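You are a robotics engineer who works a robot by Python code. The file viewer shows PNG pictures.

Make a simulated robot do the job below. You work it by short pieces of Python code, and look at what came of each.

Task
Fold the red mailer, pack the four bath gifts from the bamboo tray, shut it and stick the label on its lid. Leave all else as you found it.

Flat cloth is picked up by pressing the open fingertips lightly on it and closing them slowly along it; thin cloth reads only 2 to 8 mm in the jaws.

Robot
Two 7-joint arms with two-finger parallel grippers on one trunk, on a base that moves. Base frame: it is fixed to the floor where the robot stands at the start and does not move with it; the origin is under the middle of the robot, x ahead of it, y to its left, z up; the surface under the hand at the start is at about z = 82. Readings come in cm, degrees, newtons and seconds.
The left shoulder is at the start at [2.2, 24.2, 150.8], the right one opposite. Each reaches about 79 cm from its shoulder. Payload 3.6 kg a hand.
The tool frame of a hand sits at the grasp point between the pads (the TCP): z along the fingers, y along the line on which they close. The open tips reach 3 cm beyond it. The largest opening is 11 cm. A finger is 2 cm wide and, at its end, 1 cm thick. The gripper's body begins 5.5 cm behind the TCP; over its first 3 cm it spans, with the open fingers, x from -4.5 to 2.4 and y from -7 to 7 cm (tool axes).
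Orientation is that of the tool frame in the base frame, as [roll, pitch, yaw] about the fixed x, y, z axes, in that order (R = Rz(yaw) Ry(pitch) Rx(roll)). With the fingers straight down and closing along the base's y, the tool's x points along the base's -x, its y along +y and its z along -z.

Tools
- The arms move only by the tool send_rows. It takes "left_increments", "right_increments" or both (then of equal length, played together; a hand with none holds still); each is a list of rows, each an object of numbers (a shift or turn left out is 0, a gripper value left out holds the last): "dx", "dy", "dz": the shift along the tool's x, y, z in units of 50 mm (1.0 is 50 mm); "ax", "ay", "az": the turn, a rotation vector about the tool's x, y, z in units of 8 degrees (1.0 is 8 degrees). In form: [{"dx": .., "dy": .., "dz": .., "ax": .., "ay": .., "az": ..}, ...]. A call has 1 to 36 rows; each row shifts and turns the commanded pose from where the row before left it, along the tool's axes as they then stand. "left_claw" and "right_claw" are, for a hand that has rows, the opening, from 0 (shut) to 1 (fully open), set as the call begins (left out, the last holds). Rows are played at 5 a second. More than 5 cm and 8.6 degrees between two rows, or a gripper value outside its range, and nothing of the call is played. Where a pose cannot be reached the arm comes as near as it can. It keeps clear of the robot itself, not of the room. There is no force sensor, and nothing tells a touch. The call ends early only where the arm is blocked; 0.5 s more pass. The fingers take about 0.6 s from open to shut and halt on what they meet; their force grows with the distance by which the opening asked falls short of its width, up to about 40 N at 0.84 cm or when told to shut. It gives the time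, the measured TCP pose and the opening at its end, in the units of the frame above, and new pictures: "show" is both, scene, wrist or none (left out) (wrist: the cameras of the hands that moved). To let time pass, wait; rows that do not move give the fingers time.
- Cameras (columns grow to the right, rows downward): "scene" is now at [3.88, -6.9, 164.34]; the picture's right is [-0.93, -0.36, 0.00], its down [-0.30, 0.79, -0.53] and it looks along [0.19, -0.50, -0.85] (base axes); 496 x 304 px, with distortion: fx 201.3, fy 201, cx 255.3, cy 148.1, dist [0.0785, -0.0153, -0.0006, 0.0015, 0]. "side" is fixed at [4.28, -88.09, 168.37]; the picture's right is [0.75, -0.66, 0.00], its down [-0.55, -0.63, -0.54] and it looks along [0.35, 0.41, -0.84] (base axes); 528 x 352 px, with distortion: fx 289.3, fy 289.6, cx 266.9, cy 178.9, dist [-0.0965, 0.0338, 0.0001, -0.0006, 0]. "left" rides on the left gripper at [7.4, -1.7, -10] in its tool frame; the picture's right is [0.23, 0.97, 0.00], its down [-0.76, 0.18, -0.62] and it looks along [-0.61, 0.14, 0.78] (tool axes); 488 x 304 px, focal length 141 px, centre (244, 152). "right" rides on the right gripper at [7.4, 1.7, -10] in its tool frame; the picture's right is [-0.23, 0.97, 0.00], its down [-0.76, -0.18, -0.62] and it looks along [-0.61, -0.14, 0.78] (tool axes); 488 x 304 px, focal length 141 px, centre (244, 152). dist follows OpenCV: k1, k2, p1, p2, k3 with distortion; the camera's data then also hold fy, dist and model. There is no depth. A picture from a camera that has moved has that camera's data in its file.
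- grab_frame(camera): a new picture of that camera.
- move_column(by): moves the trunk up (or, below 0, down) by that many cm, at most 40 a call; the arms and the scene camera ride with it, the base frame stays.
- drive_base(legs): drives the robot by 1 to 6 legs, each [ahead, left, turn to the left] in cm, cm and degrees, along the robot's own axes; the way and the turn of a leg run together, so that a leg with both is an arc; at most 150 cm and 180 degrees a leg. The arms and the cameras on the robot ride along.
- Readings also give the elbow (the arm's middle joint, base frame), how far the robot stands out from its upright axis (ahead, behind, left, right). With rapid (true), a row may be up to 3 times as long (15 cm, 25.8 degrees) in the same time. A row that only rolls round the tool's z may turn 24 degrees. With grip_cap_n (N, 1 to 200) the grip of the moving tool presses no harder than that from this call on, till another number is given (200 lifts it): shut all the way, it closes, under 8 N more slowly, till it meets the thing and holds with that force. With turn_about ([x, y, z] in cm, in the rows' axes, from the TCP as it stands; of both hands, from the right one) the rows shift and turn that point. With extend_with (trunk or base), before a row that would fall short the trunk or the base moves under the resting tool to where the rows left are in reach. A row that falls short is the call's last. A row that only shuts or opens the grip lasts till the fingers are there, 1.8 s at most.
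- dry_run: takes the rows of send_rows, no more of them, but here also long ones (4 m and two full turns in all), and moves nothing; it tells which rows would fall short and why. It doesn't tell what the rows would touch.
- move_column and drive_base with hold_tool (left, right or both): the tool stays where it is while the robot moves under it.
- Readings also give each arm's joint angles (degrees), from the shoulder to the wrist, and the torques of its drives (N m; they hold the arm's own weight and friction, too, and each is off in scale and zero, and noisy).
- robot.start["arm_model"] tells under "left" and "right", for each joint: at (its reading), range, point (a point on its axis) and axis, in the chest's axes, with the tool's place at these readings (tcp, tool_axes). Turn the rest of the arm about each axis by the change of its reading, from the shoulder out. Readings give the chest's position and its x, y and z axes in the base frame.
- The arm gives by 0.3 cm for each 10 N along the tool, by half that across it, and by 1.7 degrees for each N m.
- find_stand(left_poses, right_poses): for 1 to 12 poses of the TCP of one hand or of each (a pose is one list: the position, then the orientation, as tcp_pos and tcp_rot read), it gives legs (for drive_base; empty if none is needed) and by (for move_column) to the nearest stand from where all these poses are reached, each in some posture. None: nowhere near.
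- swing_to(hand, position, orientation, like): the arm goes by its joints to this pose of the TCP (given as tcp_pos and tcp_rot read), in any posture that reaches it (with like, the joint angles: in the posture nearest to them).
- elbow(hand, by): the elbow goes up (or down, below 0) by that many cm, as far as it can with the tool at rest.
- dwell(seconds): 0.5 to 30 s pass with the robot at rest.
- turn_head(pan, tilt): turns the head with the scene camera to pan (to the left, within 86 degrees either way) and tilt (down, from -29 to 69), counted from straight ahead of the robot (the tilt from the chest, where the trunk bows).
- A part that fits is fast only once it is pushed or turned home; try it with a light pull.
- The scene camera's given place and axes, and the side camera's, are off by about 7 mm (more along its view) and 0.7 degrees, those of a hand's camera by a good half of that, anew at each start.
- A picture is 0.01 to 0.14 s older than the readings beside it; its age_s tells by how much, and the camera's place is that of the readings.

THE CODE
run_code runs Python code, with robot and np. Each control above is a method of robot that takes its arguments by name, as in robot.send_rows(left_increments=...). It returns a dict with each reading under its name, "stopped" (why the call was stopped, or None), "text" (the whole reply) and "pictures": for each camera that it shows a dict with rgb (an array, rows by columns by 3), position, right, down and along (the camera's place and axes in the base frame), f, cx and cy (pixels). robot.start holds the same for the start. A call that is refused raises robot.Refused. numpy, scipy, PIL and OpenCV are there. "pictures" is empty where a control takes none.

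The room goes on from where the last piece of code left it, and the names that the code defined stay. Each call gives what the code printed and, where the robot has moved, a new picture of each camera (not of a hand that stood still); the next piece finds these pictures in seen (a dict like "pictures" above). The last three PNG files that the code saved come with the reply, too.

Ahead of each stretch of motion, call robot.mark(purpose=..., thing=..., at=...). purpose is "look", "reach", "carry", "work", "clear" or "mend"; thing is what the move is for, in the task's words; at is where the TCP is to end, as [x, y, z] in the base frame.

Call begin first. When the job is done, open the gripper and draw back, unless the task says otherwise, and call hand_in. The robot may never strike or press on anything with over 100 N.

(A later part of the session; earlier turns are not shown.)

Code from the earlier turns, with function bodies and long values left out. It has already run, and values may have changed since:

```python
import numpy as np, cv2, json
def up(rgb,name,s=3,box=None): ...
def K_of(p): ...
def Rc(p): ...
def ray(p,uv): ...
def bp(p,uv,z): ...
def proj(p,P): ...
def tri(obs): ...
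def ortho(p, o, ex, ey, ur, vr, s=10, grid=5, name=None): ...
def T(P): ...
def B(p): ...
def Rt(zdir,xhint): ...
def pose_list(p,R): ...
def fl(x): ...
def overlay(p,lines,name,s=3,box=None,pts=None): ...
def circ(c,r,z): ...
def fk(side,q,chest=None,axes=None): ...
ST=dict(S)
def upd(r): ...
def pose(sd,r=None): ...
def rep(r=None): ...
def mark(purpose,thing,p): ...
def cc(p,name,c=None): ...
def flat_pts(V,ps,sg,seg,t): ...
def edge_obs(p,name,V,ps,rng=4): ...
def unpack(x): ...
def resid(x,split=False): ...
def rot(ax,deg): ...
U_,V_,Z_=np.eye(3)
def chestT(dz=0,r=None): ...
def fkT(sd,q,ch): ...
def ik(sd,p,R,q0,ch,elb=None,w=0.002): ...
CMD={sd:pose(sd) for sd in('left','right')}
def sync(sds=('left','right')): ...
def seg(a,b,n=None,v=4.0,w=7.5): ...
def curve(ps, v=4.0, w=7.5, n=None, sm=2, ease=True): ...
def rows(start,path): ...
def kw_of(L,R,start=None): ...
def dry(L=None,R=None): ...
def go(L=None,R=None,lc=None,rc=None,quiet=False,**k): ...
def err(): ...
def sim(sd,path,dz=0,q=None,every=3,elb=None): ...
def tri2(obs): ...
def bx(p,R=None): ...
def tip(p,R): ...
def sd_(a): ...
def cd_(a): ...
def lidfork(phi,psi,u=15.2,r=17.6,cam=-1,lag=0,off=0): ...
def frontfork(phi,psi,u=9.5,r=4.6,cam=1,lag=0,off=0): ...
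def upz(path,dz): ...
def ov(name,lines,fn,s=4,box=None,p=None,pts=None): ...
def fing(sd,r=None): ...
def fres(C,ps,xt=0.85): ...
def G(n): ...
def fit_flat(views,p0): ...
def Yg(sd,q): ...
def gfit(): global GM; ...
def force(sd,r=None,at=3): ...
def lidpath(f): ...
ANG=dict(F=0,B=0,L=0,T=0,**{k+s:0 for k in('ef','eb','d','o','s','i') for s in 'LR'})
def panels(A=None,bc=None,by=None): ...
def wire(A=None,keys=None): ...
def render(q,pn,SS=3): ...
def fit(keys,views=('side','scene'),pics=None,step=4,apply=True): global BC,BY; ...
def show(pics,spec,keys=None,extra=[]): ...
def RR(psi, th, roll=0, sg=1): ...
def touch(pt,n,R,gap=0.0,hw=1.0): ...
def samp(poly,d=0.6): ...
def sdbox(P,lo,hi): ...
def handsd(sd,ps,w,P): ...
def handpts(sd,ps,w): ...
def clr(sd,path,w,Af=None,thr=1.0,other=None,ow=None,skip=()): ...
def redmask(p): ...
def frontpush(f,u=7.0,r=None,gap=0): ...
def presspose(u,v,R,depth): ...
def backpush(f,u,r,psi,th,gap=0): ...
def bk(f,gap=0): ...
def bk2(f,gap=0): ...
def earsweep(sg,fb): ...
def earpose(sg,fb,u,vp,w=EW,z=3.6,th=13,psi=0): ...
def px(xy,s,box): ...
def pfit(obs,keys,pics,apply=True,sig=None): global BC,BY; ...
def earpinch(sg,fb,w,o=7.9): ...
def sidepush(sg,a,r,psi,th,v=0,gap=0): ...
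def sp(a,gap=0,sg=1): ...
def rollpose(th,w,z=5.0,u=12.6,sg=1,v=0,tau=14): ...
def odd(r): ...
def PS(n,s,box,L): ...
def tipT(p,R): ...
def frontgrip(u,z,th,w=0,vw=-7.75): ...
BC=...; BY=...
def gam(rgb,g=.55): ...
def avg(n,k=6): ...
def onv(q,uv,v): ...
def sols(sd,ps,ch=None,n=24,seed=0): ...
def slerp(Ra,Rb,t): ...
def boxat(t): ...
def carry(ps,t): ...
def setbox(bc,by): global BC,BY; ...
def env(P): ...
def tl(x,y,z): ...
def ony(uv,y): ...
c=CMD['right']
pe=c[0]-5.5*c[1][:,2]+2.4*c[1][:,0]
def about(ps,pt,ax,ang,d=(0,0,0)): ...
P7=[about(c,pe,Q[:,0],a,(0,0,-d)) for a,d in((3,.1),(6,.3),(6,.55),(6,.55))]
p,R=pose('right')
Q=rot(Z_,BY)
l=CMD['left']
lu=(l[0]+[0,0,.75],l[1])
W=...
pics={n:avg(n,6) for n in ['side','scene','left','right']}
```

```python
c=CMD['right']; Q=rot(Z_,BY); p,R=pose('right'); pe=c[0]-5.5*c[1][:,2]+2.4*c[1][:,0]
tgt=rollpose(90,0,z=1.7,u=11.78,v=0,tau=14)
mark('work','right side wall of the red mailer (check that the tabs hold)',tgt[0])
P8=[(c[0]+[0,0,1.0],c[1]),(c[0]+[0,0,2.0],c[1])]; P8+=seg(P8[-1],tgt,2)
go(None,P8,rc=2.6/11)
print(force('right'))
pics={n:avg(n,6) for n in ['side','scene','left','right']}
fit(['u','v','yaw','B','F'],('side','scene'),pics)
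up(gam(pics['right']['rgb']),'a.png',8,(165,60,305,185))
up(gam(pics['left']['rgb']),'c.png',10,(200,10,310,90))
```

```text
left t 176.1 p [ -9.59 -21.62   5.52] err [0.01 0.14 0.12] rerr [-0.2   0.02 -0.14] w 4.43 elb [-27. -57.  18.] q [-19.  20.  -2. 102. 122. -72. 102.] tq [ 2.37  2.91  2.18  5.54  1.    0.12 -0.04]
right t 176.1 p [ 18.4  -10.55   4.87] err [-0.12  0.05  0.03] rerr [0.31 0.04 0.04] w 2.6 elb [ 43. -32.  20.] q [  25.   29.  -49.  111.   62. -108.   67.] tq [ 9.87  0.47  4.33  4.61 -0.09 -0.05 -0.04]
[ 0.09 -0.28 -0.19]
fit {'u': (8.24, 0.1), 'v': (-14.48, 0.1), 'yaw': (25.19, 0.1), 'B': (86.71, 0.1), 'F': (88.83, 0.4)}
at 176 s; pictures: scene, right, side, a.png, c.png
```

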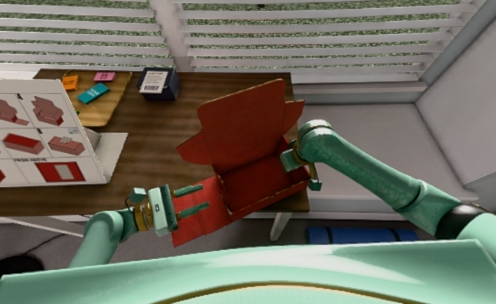

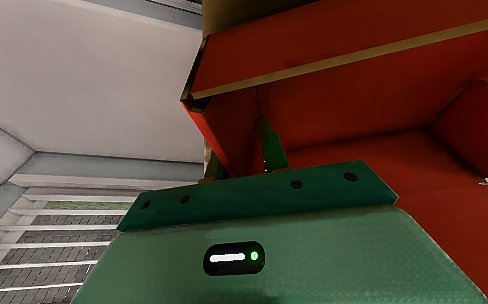

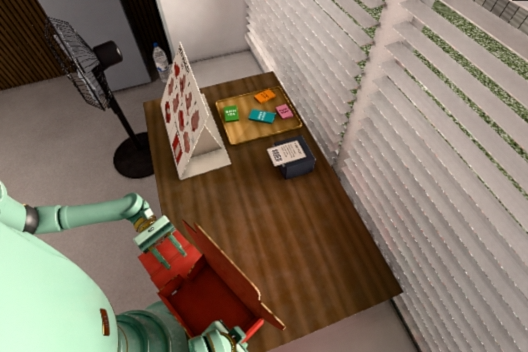

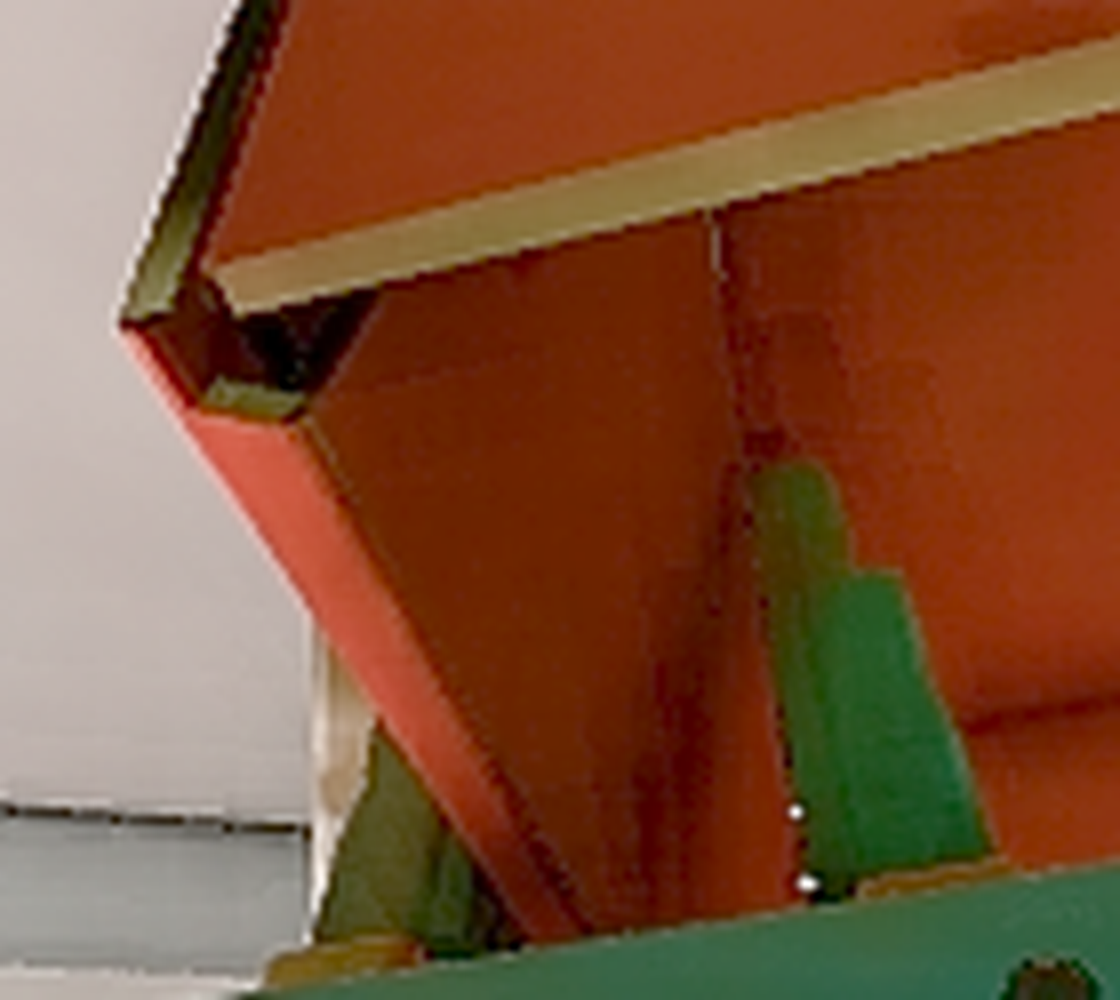

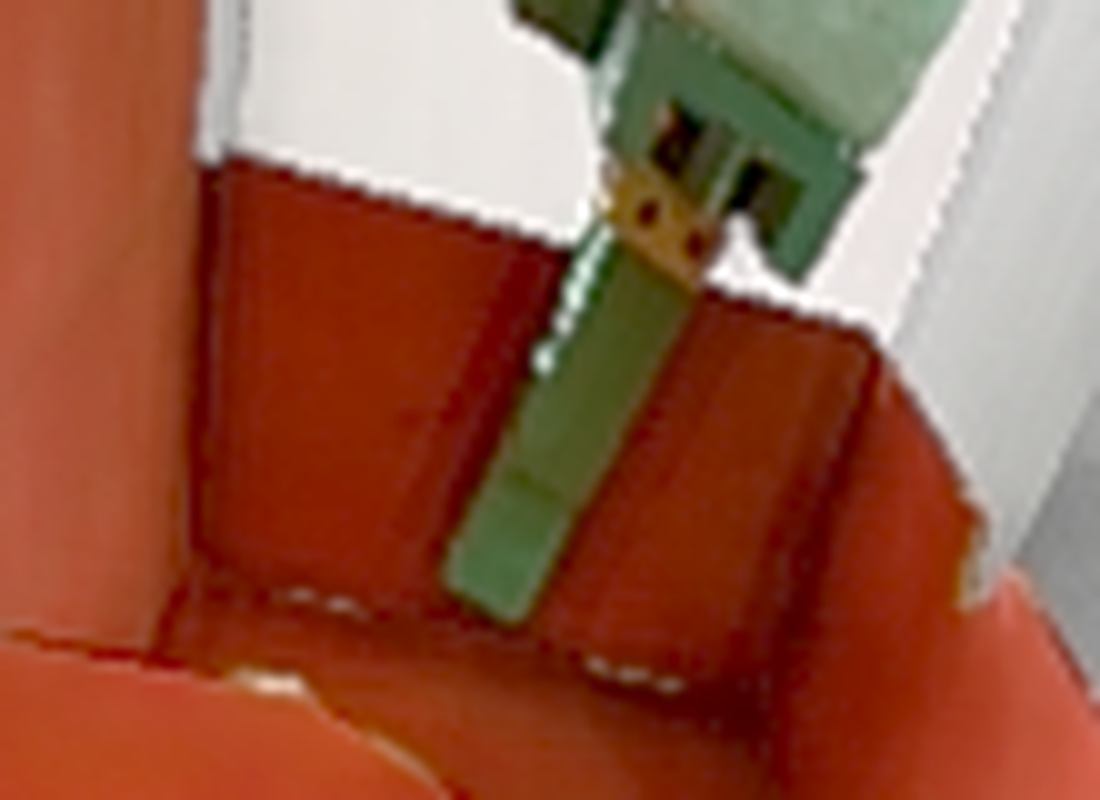

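```python
setbox([7.51,-14.85,BC[2]],24.7)
def lockpose(pz,tau=28,sg=1,u=11.75,pv=-5.5): 
    return rollpose(90,0,z=pz-(8.5*cd_(tau)-2.4*sd_(tau)),u=u,v=pv+8.5*sd_(tau)+2.4*cd_(tau),tau=tau,sg=sg)
P9=seg(CMD['right'],lockpose(8.15),2)+[lockpose(8.15)]
mark('work','right side wall of the red mailer (tabs into slots)',lockpose(7.4)[0])
go(None,P9,rc=.88/11,quiet=True); print(ST['right_gripper_width'],force('right'))
a0=avg('right',4)
go(None,[lockpose(z) for z in(7.6,7.1,6.6,6.25,6.25)])
print(force('right'))
pics={n:avg(n,6) for n in ['left','right']}
p,R=pose('right'); Q=rot(Z_,-BY); print('tip',Q@(p+3*R[:,2]-BC),'palm edge',Q@(p-5.5*R[:,2]+2.4*R[:,0]-BC))
up(gam(a0['rgb']),'a.png',14,(195,125,270,190))
up(gam(pics['right']['rgb']),'b.png',14,(195,135,270,200))
up(gam(pics['left']['rgb']),'c.png',10,(200,10,310,90))
```

```text
0.91 [ 0.84 -1.04  1.02]
left t 178.5 p [ -9.6  -21.73   5.38] err [ 0.    0.03 -0.02] rerr [-0.06 -0.14 -0.15] w 4.43 elb [-27. -57.  18.] q [-19.  20.  -2. 102. 122. -72. 102.] tq [1.75 3.56 2.27 5.88 0.94 0.18 0.  ]
right t 178.5 p [ 18.36 -10.68   3.98] err [-0.16 -0.02  1.23] rerr [-1.14 -0.63  0.15] w 1.03 elb [ 46. -35.  20.] q [ 18.  33. -50. 115.  43. -88.  60.] tq [ 0.49  3.21 -1.34 -3.29  0.52 -0.1  -0.04]
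[ 4.69 -6.69 29.23]
tip [11.6   0.6   1.07] palm edge [11.6  -5.36  7.59]
at 179 s; pictures: scene, right, side, a.png, b.png, c.png
```

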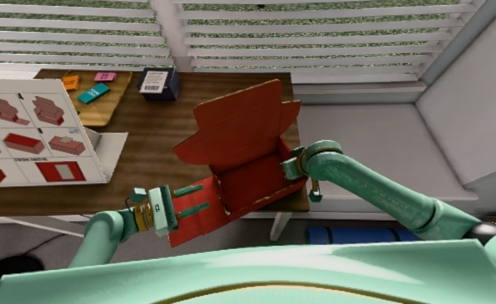

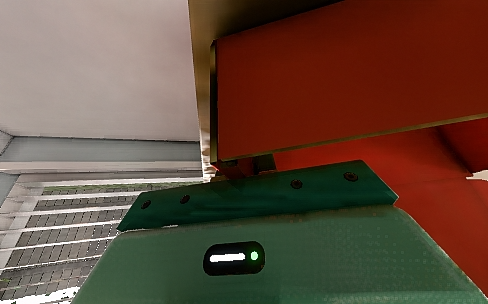

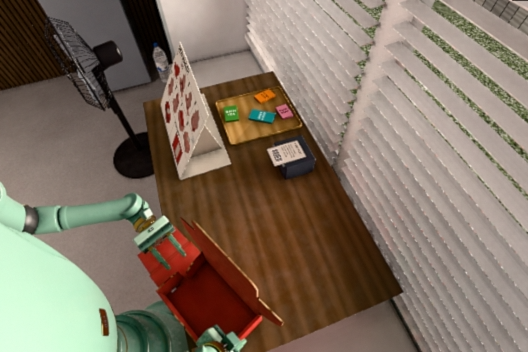

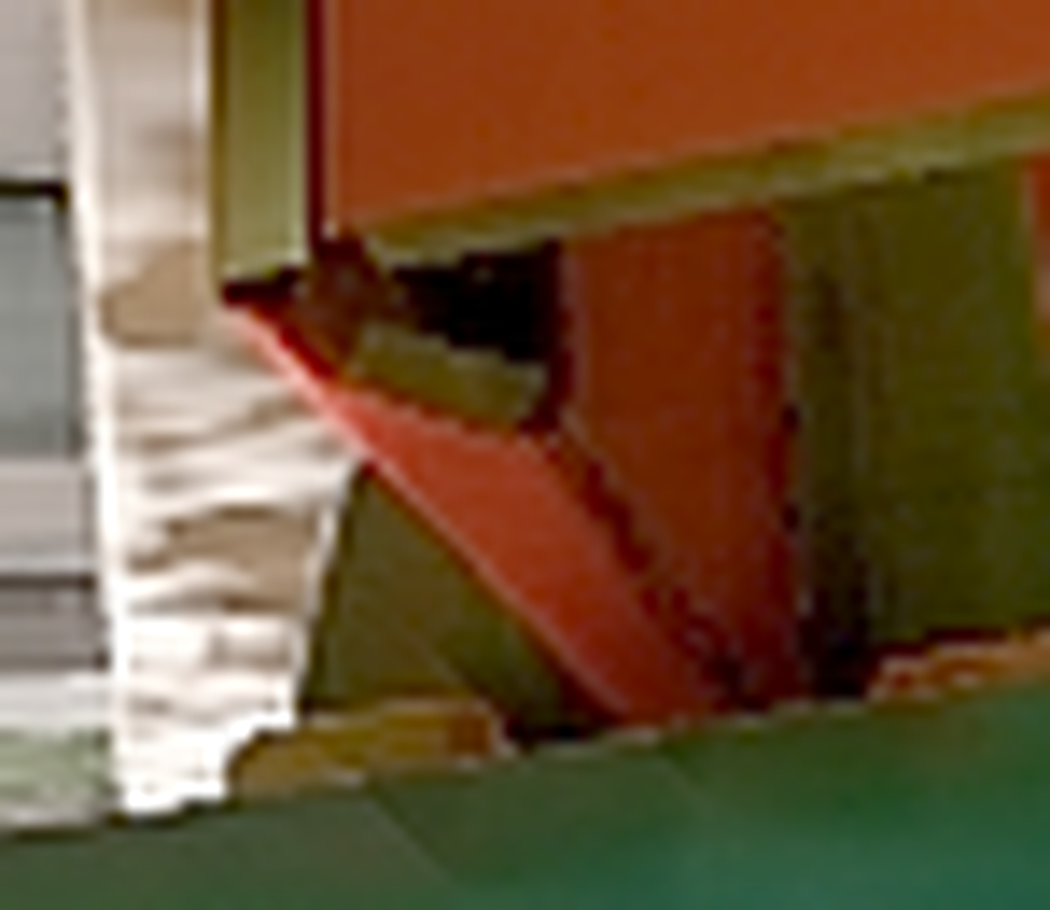

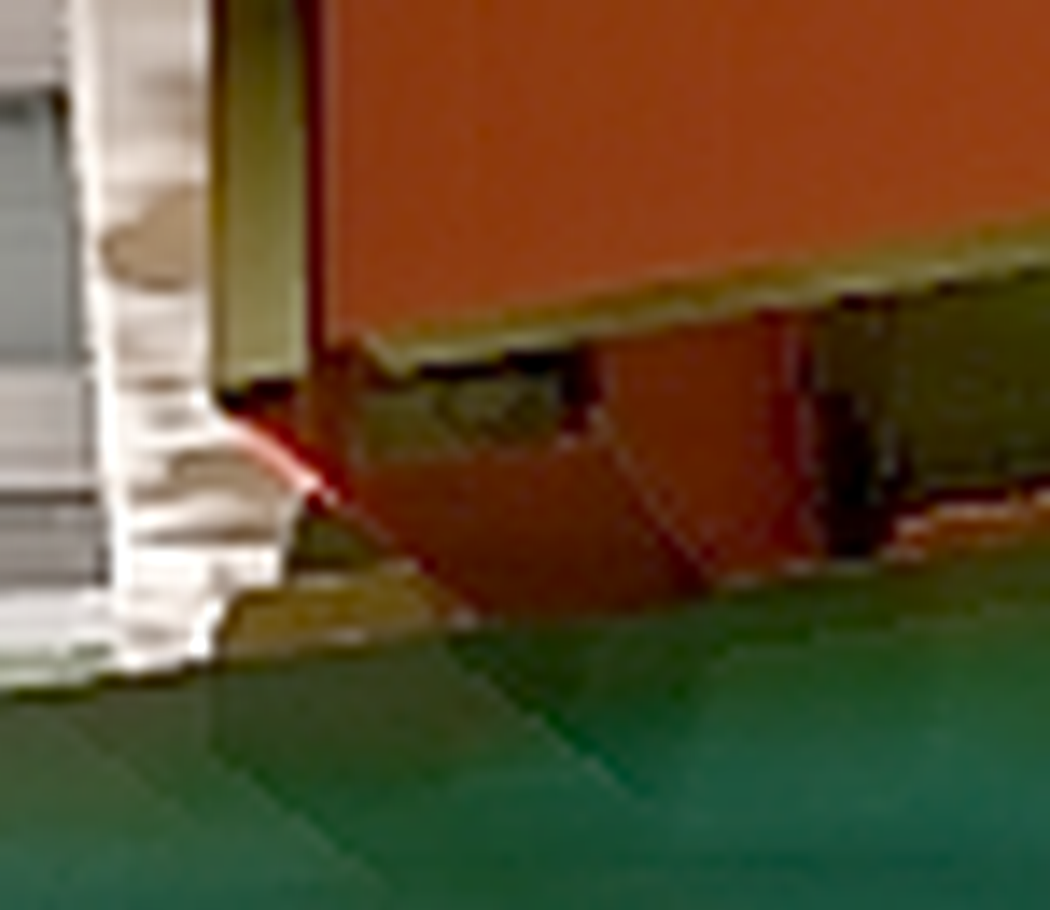

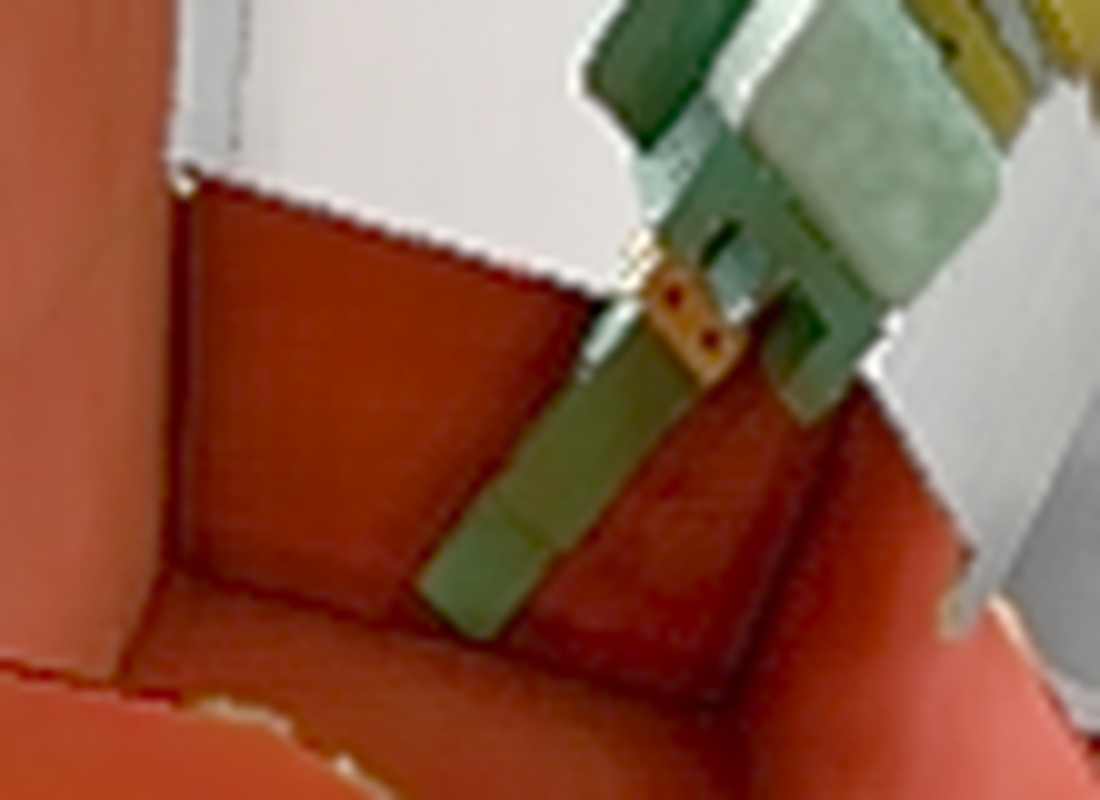

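```python
pics={n:avg(n,3) for n in ['side','scene','left','right']}
ANG.update(sR=90,iR=90,oR=90,ebL=96,efL=88)
fit(['u','v','yaw','B','F'],('side','scene'),pics)
KSL=np.array([[0,6.3,46,0,-4.8],[20,6.3,46,0,-4.7],[40,6.3,42,2,-4.3],[62,6.3,24,6,-2.6],[88,6.2,2,8,0]],float)
def spl(a,gap=0): return sidepush(-1,a,*[np.interp(a,KSL[:,0],KSL[:,k]) for k in(1,2,3,4)],gap=gap)
l0=CMD['left']
ways=[l0,tip([-17,-6,6.2],RR(10,13,78,-1)),tip([-20.5,-12.5,4.5],RR(28,6,36,-1)),tip([-22.6,-11.5,-1.8],RR(44,0,4,-1)),tip([-20.6,-7,-2.4],RR(46,0,0,-1)),spl(0,.7)]
PA=curve(ways,v=3.5,w=8.2); print(len(PA))
clr('left',PA,0,thr=1.5); q=sim('left',PA,every=3)
al=[0,8,16,24,32,40,46,52,58,64,70,75,80,84,87]
PB=[spl(a,.1 if a>80 else 0) for a in al]
print('push'); clr('left',PB,0,lambda i:dict(oL=al[i]),thr=1.5,skip=('oL',)); q=sim('left',PB,q=q,every=3)
PC=[rollpose(4,6,z=z,u=12.85,sg=-1) for z in(4.2,5.1)]+[rollpose(t,6,z=z,sg=-1) for t,z in zip([11,19,27,35,43,51,59,67,75,83,90,90],[5.1]*7+[5,4.7,4.2,3.6,3.1])]
print('roll'); clr('left',PC,6,lambda i:dict(oL=89,sL=80,iL=90),thr=1.5,skip=('oL','sL','iL','efL','ebL')); q=sim('left',PC+[lockpose(7.5,sg=-1)],q=q,every=2)
dry(PA+PB[:10])
```

```text
fit {'u': (7.36, 0.1), 'v': (-14.52, 0.1), 'yaw': (25.55, 0.1), 'B': (87.16, 0.0), 'F': (87.8, 0.4)}
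15
12 [ -9.1 -34.6  -1.9] fing/iL 1.2
13 [ -8.7 -31.3  -2. ] fing/oL 0.9, fing/sL 0.9, fing/iL 0.5
14 [ -8.2 -29.7  -1.7] fing/oL 0.2, fing/sL 0.2, fing/iL 0.2, body/iL 0.5
0 [ -9.2 -23.4   5.8] q [-24.  18.  -0. 106. 119. -70.  99.] e 0.00 elb [-26. -59.  19.] wr [-26. -32.  10.]
3 [ -7.8 -31.    6.5] q [-44.   2.   7. 117. 113. -66.  69.] e 0.00 elb [-17. -69.  23.] wr [-22. -43.  11.]
6 [ -7.7 -35.2   5.2] q [-50. -12.  14. 112. 123. -74.  32.] e 0.00 elb [-10. -70.  26.] wr [-19. -50.   8.]
9 [ -8.2 -37.2   2.1] q [-47. -21.  22. 100. 134. -84.  -0.] e 0.00 elb [ -6. -68.  26.] wr [-17. -54.   4.]
12 [ -9.1 -34.6  -1.9] q [-37. -23.  27.  84. 142. -86. -29.] e 0.00 elb [ -5. -64.  23.] wr [-15. -53.  -2.]
14 [ -8.2 -29.7  -1.7] q [-33. -23.  23.  85. 138. -77. -33.] e 0.00 elb [ -5. -62.  21.] wr [-14. -48.  -2.]
push
0 [ -8.2 -29.7  -1. ] fing/sL -0.4, fing/iL -0.5, body/iL 0.5
1 [ -8.3 -29.7  -0.2] fing/sL -0.1, fing/iL -0.1, body/iL 0.7
2 [ -8.3 -29.6   0.6] fing/sL 0.1, fing/iL 0.2
3 [ -8.3 -29.5   1.5] fing/sL 0.4, fing/iL 0.4
4 [ -8.3 -29.2   2.4] fing/sL 0.6, fing/iL 0.6, body/iL 1.3
5 [ -8.1 -28.9   3.2] fing/sL 0.7, fing/iL 0.9
6 [ -8.2 -28.2   3.9] fing/sL 0.7, fing/iL 1.1
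7 [ -8.2 -27.4   4.5] fing/sL 0.6, fing/iL 1.1
8 [ -8.1 -26.6   5.1] fing/sL 0.6, fing/iL 1.1
9 [ -7.9 -25.7   5.6] fing/sL 0.5, fing/iL 1.1
10 [ -7.7 -24.7   6. ] fing/sL 0.5, fing/iL 1.0
11 [ -7.5 -23.8   6.3] fing/sL 0.4, fing/iL 1.0
12 [ -7.2 -22.9   6.5] fing/efL 1.5, fing/sL 0.4, fing/iL 1.0, table 1.4
13 [ -7.1 -22.2   6.6] fing/efL 1.1, fing/sL 0.4, fing/iL 1.0, table 0.9
14 [ -6.9 -21.6   6.7] fing/efL 0.7, fing/sL 0.4, fing/iL 1.0, table 0.9
0 [ -8.2 -29.7  -1. ] q [-35. -23.  22.  88. 138. -76. -32.] e 0.00 elb [ -5. -63.  22.] wr [-14. -48.  -1.]
3 [ -8.3 -29.5   1.5] q [-38. -23.  19.  95. 135. -72. -29.] e 0.00 elb [ -5. -64.  23.] wr [-15. -47.   2.]
6 [ -8.2 -28.2   3.9] q [-40. -18.  15. 104. 125. -68. -18.] e 0.00 elb [ -7. -66.  23.] wr [-17. -45.   5.]
9 [ -7.9 -25.7   5.6] q [-35.  -6.  10. 109. 116. -68.  -1.] e 0.00 elb [-13. -65.  20.] wr [-21. -40.   8.]
12 [ -7.2 -22.9   6.5] q [-26.   5.   5. 108. 115. -73.  10.] e 0.00 elb [-19. -61.  18.] wr [-23. -34.   9.]
14 [ -6.9 -21.6   6.7] q [-21.   9.   2. 105. 116. -76.  14.] e 0.00 elb [-21. -58.  17.] wr [-23. -31.   9.]
roll
0 [ -6.7 -21.3   7.6] table 1.5
0 [ -6.7 -21.3   7.6] q [-19.  10.   2. 103. 122. -79.  13.] e 0.00 elb [-22. -57.  17.] wr [-24. -29.   9.]
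2 [ -6.1 -21.1   8.8] q [-20.  11.   1. 111. 111. -76.  21.] e 0.00 elb [-22. -58.  17.] wr [-23. -29.  12.]
4 [ -5.1 -20.8   9.4] q [-20.  10.  -3. 122.  86. -78.  40.] e 0.00 elb [-22. -58.  17.] wr [-20. -29.  18.]
6 [ -3.9 -20.5   9.5] q [-16.   7.  -9. 130.  65. -91.  59.] e 0.00 elb [-20. -56.  16.] wr [-16. -28.  22.]
8 [ -2.8 -20.1   9.4] q [ -12.    0.  -18.  131.   49. -109.   74.] e 0.00 elb [-16. -53.  15.] wr [-11. -27.  25.]
10 [ -1.8 -19.7   8.5] q [  -8.   -7.  -26.  127.   34. -123.   82.] e 0.00 elb [-12. -51.  16.] wr [ -5. -25.  27.]
12 [ -1.  -19.3   6.7] q [  -4.  -12.  -31.  116.   21. -131.   89.] e 0.00 elb [ -9. -49.  16.] wr [  1. -23.  25.]
14 [ -2.9 -20.3   4. ] q [  -6.    3.  -43.  116.    8. -114.   96.] e 0.00 elb [-16. -51.  15.] wr [  1. -28.  21.]
dry: every row is in reach
at 179 s; pictures: scene, side
```

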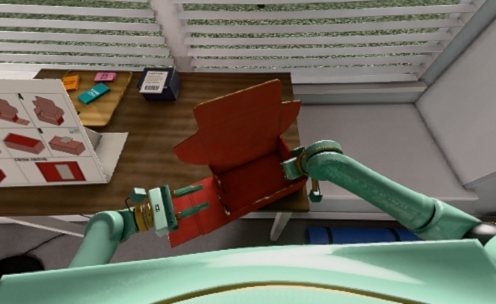

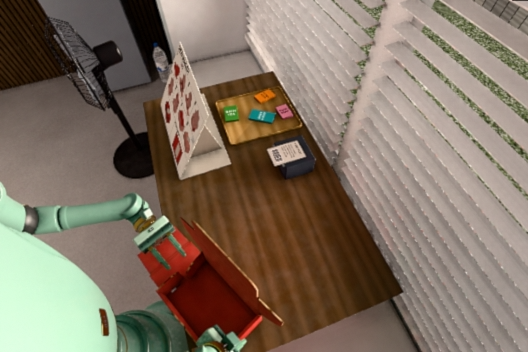

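```python
ax=T(list(ST['robot x, y, heading'][:2])+[82]); print(ax)
def ring(r,z,c=ax): t=np.radians(np.arange(0,361,10)); return np.c_[c[0]+r*np.cos(t),c[1]+r*np.sin(t),z+0*t]
ov('left',[ring(10,z) for z in(-20,-10,0,10,20)],'a.png',2.4,None,pics['left'])
ov('side',[ring(10,z) for z in(-20,-10,0,10,20)],'b.png',4,(0,150,260,352),pics['side'])
```

```text
[  7.59 -50.36   0.  ]
at 179 s; pictures: a.png, b.png
```

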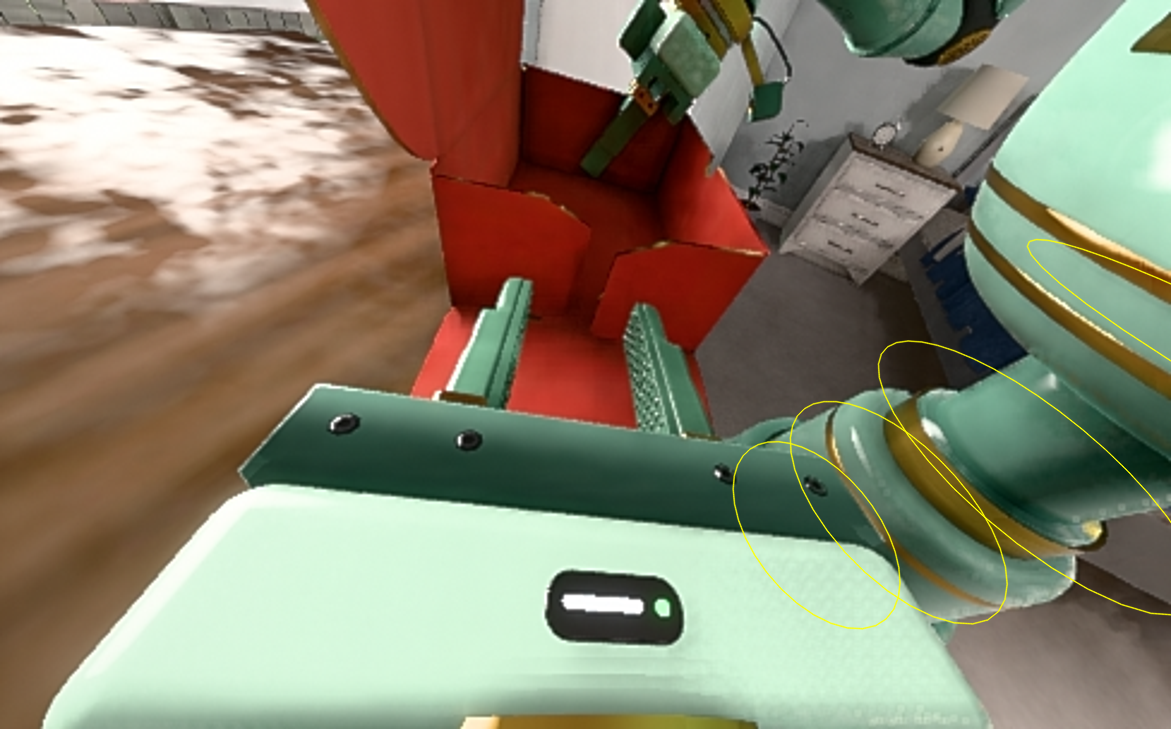

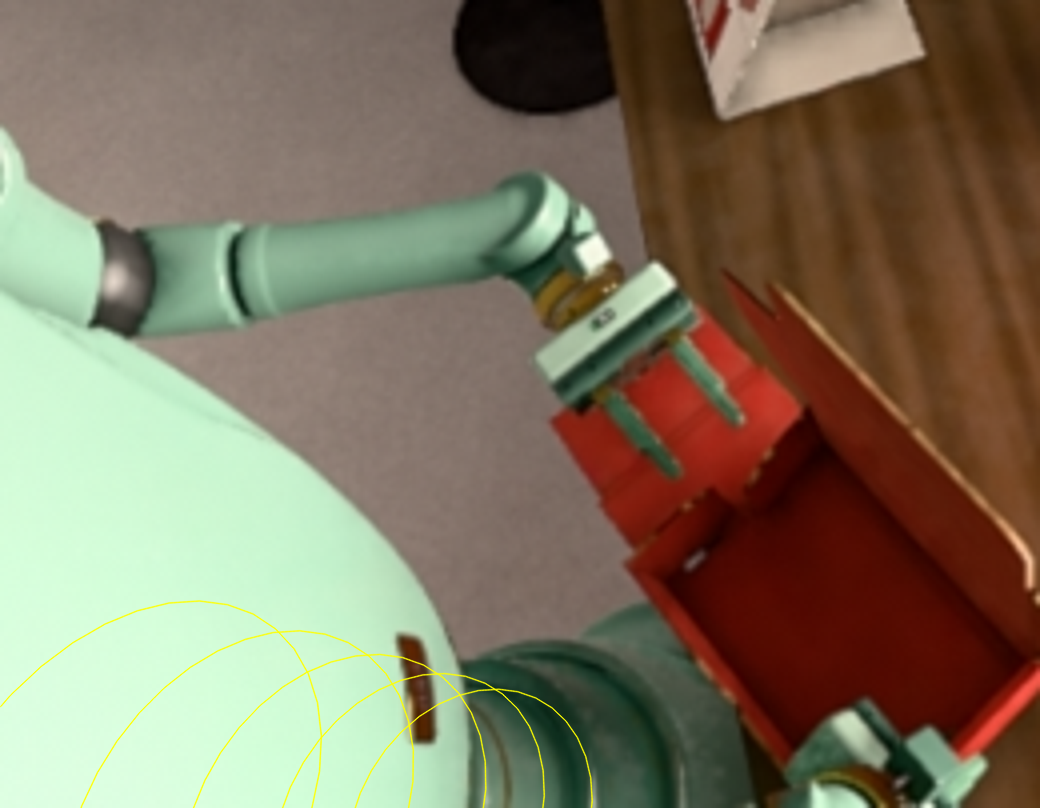

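```python
def trunk(P):
    a=T(list(ST['robot x, y, heading'][:2])+[82]); dz=ST['chest position'][2]-128.4
    r=np.linalg.norm(P[:,:2]-a[:2],axis=1); return (r-np.interp(P[:,2]-dz,[-20,-4,-1,0,6,9,20],[11,10.2,8.3,7,7,13.5,14.5])).min()
_env=env
def env(P):
    d=_env(P); d['trunk']=trunk(P); return d
KSL=np.array([[0,6.3,47,-4,-4.9],[20,6.3,46,0,-4.8],[40,6.3,42,2,-4.4],[62,6.3,24,6,-2.6],[88,6.2,2,9,0]],float)
ways=[l0,tip([-21,-1.5,5.2],RR(8,12,76,-1)),tip([-29,-5.5,4.2],RR(24,7,38,-1)),tip([-32,-7,0],RR(40,0,8,-1)),tip([-29,-6.3,-3.4],RR(47,-4,0,-1)),tip([-23,-5.6,-2.8],RR(47,-4,0,-1)),spl(0,.9)]
PA=curve(ways,v=3.5,w=8.2); print(len(PA))
clr('left',PA,0,thr=2.5)
al=[0,8,16,24,32,40,46,52,58,64,70,75,80,84,87]
PB=[spl(a,.1 if a>80 else 0) for a in al]
print('push'); clr('left',PB,0,lambda i:dict(oL=al[i]),thr=2,skip=('oL','sL','iL'))
dry(PA+PB[:10])
```

```text
16
0 [-10.6 -23.1   5.6] body/iL 2.0
1 [-12.5 -25.5   5.8] body/iL 2.2
6 [-17.9 -33.7   4.4] fing/iL 2.4
7 [-18.6 -34.8   3.6] fing/iL 2.4
8 [-19.  -35.7   2.6] fing/iL 2.4
9 [-19.3 -36.4   1.5] fing/iL 2.3
10 [-19.2 -36.8   0.1] fing/iL 2.5
11 [-18.1 -36.3  -2. ] fing/iL 1.7
12 [-15.4 -34.5  -3.1] fing/iL 1.9
13 [-12.4 -32.7  -2.8] fing/iL 1.3
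14 [ -9.5 -30.7  -2.4] fing/oL 1.1, fing/sL 1.1, fing/iL 0.9, body/iL 2.0
15 [ -8.1 -29.8  -2.1] fing/oL 0.6, fing/sL 0.6, fing/iL 0.6, body/iL 1.1
push
12 [ -7.3 -22.9   6.6] fing/efL 1.5, table 1.5
13 [ -7.1 -22.2   6.7] fing/efL 1.1, table 1.0
14 [ -6.9 -21.6   6.7] fing/efL 0.7, fing/ebL 1.8, table 1.1
dry: left hand would fall short: row 13 (row 13: the arm would meet the robot's body; short by 1.0 cm and 1.0 degrees; another posture of the arm reaches the last pose; with extend_with the robot looks for a place from which the rows are in reach)
at 179 s; pictures: scene, side
```

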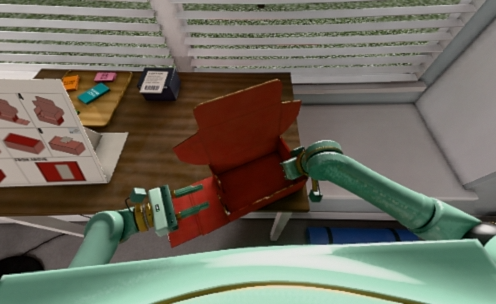

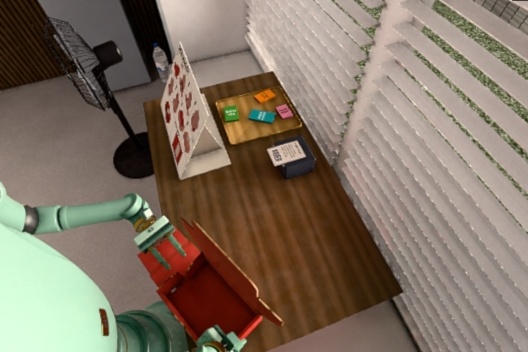

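```python
def mk(psi,th,v0):
    global KSL
    KSL=np.array([[0,6.3,psi,th,v0],[20,6.3,psi-1,max(th,0),v0+.1],[40,6.3,41,2,-4.5],[62,6.3,24,6,-2.6],[88,6.2,2,9,0]],float)
    ways=[l0,tip([-21,-1.5,5.2],RR(8,12,76,-1)),tip([-29,-5.2,4.2],RR(22,7,38,-1)),tip([-31.5,-6.2,0],RR(psi-12,2,8,-1)),tip([-29,-6,-3.2],RR(psi-4,th,0,-1)),tip([-23,v0-.5,-2.7],RR(psi,th,0,-1)),spl(0,.9)]
    return curve(ways,v=3.3,w=8),[spl(a,.1 if a>80 else 0) for a in al]
for psi,th,v0 in((46,0,-5.3),(44,0,-5.6),(47,0,-5.1)):
    PA,PB=mk(psi,th,v0); print(psi,th,v0,len(PA)); clr('left',PA[-4:]+PB[:6],0,lambda i:dict(oL=([0]*4+al)[i]),thr=1.5,skip=('oL','sL')); dry(PA+PB)
```

```text
46 0 -5.3 17
0 [-14.7 -33.9  -2.7] fing/iL 1.4
1 [-12.  -32.5  -2.5] fing/iL 0.9
2 [ -9.3 -30.9  -2.1] fing/iL 0.6
3 [ -8.  -30.1  -1.9] fing/iL 0.4, body/iL 1.0
4 [ -8.  -30.1  -1. ] fing/iL -0.5, body/iL 1.0
5 [ -8.1 -30.1  -0.2] fing/iL -0.1, body/iL 1.1
6 [ -8.2 -30.1   0.6] fing/iL 0.3
7 [ -8.2 -29.9   1.5] fing/iL 0.6
8 [ -8.2 -29.5   2.4] fing/iL 0.7, body/iL 1.5
9 [ -8.  -29.    3.2] fing/iL 0.9
dry: left hand would fall short: row 16 (row 16: the arm would meet the robot's body; short by 2.1 cm and 0.0 degrees; another posture of the arm reaches the last pose; with extend_with the robot looks for a place from which the rows are in reach)
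44 0 -5.6 17
0 [-14.7 -34.   -2.7] fing/iL 1.5
1 [-11.9 -32.7  -2.5] fing/iL 0.9
2 [ -9.3 -31.2  -2.1] fing/iL 0.6
3 [ -8.  -30.4  -1.9] fing/iL 0.4, body/iL 1.0
4 [ -8.  -30.4  -1. ] fing/iL -0.4, body/iL 1.0
5 [ -8.1 -30.4  -0.2] fing/iL -0.0, body/iL 1.1
6 [ -8.1 -30.3   0.6] fing/iL 0.4
7 [ -8.2 -30.1   1.5] fing/iL 0.6
8 [ -8.1 -29.6   2.4] fing/iL 0.7, body/iL 1.5
9 [ -8.  -29.    3.2] fing/iL 0.9
dry: left hand would fall short: row 15 (row 15: the arm would meet the robot's body; short by 0.9 cm and 0.0 degrees; another posture of the arm reaches the last pose; with extend_with the robot looks for a place from which the rows are in reach)
47 0 -5.1 17
0 [-14.7 -33.9  -2.7] fing/iL 1.4
1 [-12.  -32.4  -2.5] fing/iL 0.9
2 [ -9.3 -30.8  -2.1] fing/iL 0.6
3 [ -8.  -30.   -1.9] fing/iL 0.4, body/iL 1.0
4 [ -8. -30.  -1.] fing/iL -0.5, body/iL 1.0
5 [ -8.2 -30.   -0.2] fing/iL -0.1, body/iL 1.0
6 [ -8.2 -29.9   0.6] fing/iL 0.2
7 [ -8.2 -29.7   1.5] fing/iL 0.5
8 [ -8.2 -29.4   2.4] fing/iL 0.7, body/iL 1.4
9 [ -8.  -29.    3.2] fing/iL 0.9
dry: left hand would fall short: row 15 (row 15: the arm would meet the robot's body; short by 1.1 cm and 1.0 degrees; another posture of the arm reaches the last pose; with extend_with the robot looks for a place from which the rows are in reach)
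at 179 s; pictures: scene, side
```

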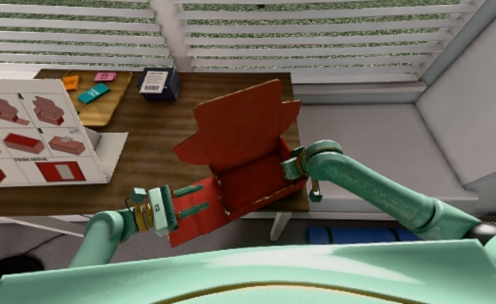

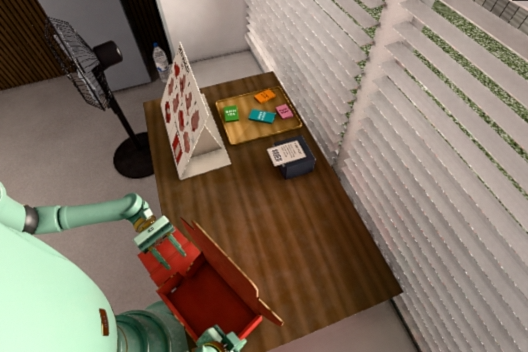

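```python
BC1,BY1=BC.copy(),BY; BC2,BY2=BC1+[-10,0,0],BY1
PA,PB=mk(50,-3,-4.8); n=len(PA)
ts=[0]*(n-8)+list((1-np.cos(np.linspace(0,np.pi,8)[1:]))/2)+[1]
PL=[carry(p,t) for p,t in zip(PA,ts)]; PBs=[carry(p,1) for p in PB]
c=CMD['right']; rup=(c[0]+[0,0,1.3],c[1])
PR=[c]*(n-10)+[(c[0]+[0,0,.7],c[1]),rup]+[carry(rup,t) for t in ts[n-8:-1]]+[carry((c[0]+[0,0,.5],c[1]),1)]
for i in range(n):
    setbox(*boxat(ts[i])); print(i,np.round(PL[i][0],1),end=': '); clr('left',[PL[i]],0,thr=2,other=[PR[i]]); print()
setbox(BC1,BY1)
dry(PL+PBs,PR)
```

```text
0 [-10.6 -23.    5.6]: 0 [-10.6 -23.    5.6] body/iL 1.9

1 [-12.4 -25.3   5.8]: 
2 [-13.8 -27.2   5.8]: 
3 [-15.  -28.8   5.6]: 
4 [-16.  -30.3   5.4]: 
5 [-17.  -31.7   5.1]: 
6 [-17.8 -32.9   4.6]: 
7 [-18.5 -34.    4. ]: 
8 [-19.  -34.8   3.1]: 
9 [-19.8 -35.4   2.1]: 
10 [-21.2 -35.8   1. ]: 
11 [-22.9 -36.   -0.5]: 0 [-22.9 -36.   -0.5] fing/iL 2.0

12 [-23.5 -35.3  -2.4]: 0 [-23.5 -35.3  -2.4] fing/iL 1.3

13 [-22.9 -33.8  -2.9]: 0 [-22.9 -33.8  -2.9] fing/iL 1.6

14 [-21.5 -32.2  -2.6]: 0 [-21.5 -32.2  -2.6] fing/iL 1.1

15 [-19.3 -30.6  -2.3]: 0 [-19.3 -30.6  -2.3] fing/oL 1.1, fing/sL 1.1, fing/iL 0.7, body/iL 1.9

16 [-18.  -29.7  -2.1]: 0 [-18.  -29.7  -2.1] fing/oL 0.6, fing/sL 0.6, fing/iL 0.6, body/iL 1.3

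dry: every row is in reach
at 179 s; pictures: scene, side
```

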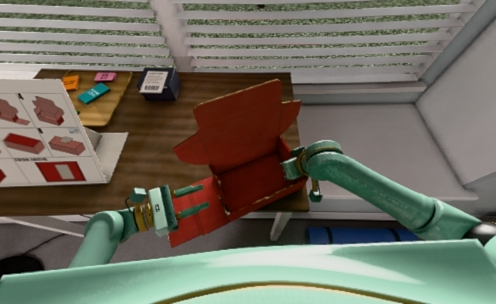

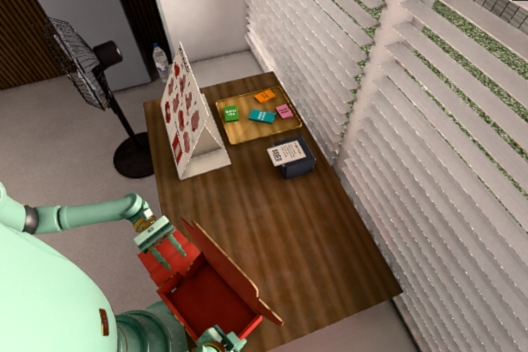

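```python
ways=[l0,tip([-21,-1.5,5.2],RR(8,12,76,-1)),tip([-29,-5.2,4.2],RR(24,7,38,-1)),tip([-31.5,-6.4,0],RR(42,2,8,-1)),tip([-30.6,-4.4,-3.0],RR(50,-3,0,-1))]
PA=curve(ways,v=3.3,w=8); fin=carry(spl(0,1.3),1)
sm=list((1-np.cos(np.linspace(0,np.pi,7)[1:]))/2)
PL=PA+[(PA[-1][0]+(fin[0]-PA[-1][0])*t,slerp(PA[-1][1],fin[1],t)) for t in sm]+[fin]; n=len(PL)
ts=[0]*len(PA)+sm+[1]
PR=[c]*(len(PA)-2)+[(c[0]+[0,0,.7],c[1]),rup]+[carry(rup,t) for t in sm]+[carry((c[0]+[0,0,.4],c[1]),1)]
for i in range(n):
    setbox(*boxat(ts[i])); print(i,np.round(PL[i][0],1),end=': '); clr('left',[PL[i]],0,thr=1.6,other=[PR[i]]); print()
setbox(BC1,BY1)
if dry(PL+PBs[:12],PR):
    mark('reach','left side wall of the red mailer',fin[0])
    go(PL,PR,lc=0,rc=.6/11); setbox(BC2,BY2)
    print(force('left'),force('right'))
    pics={n:avg(n,3) for n in ['side','scene','left','right']}
    fit(['u','v','yaw','B','F'],('side','scene'),pics)
    show(pics,[('scene',5,(110,50,350,260)),('left',3,(80,0,440,200))])
    up(gam(pics['right']['rgb']),'c.png',14,(195,135,270,200))
```

```text
0 [-10.6 -23.    5.6]: 
1 [-12.4 -25.3   5.8]: 
2 [-13.8 -27.2   5.8]: 
3 [-14.9 -28.8   5.6]: 
4 [-16.  -30.3   5.4]: 
5 [-16.9 -31.7   5.1]: 
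6 [-17.7 -32.9   4.6]: 
7 [-18.4 -34.    4. ]: 
8 [-18.8 -34.9   3.2]: 
9 [-19.  -35.5   2.2]: 
10 [-19.2 -36.    1.2]: 
11 [-19.3 -36.1  -0.1]: 
12 [-19.2 -35.2  -1.9]: 
13 [-19.1 -34.6  -2.9]: 
14 [-19.  -34.3  -2.9]: 
15 [-18.8 -33.4  -2.8]: 0 [-18.8 -33.4  -2.8] fing/iL 1.5

16 [-18.6 -32.2  -2.7]: 0 [-18.6 -32.2  -2.7] fing/iL 1.2

17 [-18.3 -30.9  -2.6]: 0 [-18.3 -30.9  -2.6] fing/sL 1.4, fing/iL 1.1

18 [-18.1 -30.1  -2.5]: 0 [-18.1 -30.1  -2.5] fing/oL 1.1, fing/sL 1.0, fing/iL 1.0, body/iL 1.6

19 [-18.  -29.7  -2.5]: 0 [-18.  -29.7  -2.5] fing/oL 1.0, fing/sL 1.0, fing/iL 1.0, body/iL 1.5

20 [-18.  -29.7  -2.5]: 0 [-18.  -29.7  -2.5] fing/oL 1.0, fing/sL 1.0, fing/iL 1.0, body/iL 1.5

dry: every row is in reach
left t 184.6 p [-18.13 -29.62  -2.45] err [-0.12  0.1   0.04] rerr [-0.36  0.2  -0.05] w 0.01 elb [-13. -63.  19.] q [-32.  -6.  20.  80. 158. -74. -36.] tq [-2.77  0.53  0.95  4.15  0.66 -0.52  0.  ]
right t 184.6 p [  8.43 -10.51   4.09] err [-0.09  0.16  0.94] rerr [-1.23 -0.67  0.45] w 0.96 elb [ 37. -33.  18.] q [ 22.  16. -54. 105.  37. -97.  65.] tq [ 1.63 -0.17 -0.77  0.61  0.81  0.48  0.15]
[ 0.76  2.93 -2.36] [ 4.26 -0.29 17.53]
fit {'u': (-2.68, 0.1), 'v': (-14.63, 0.1), 'yaw': (25.8, 0.1), 'B': (86.86, 0.1), 'F': (87.17, 0.4)}
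at 185 s; pictures: scene, right, left, side, a.png, b.png, c.png
```

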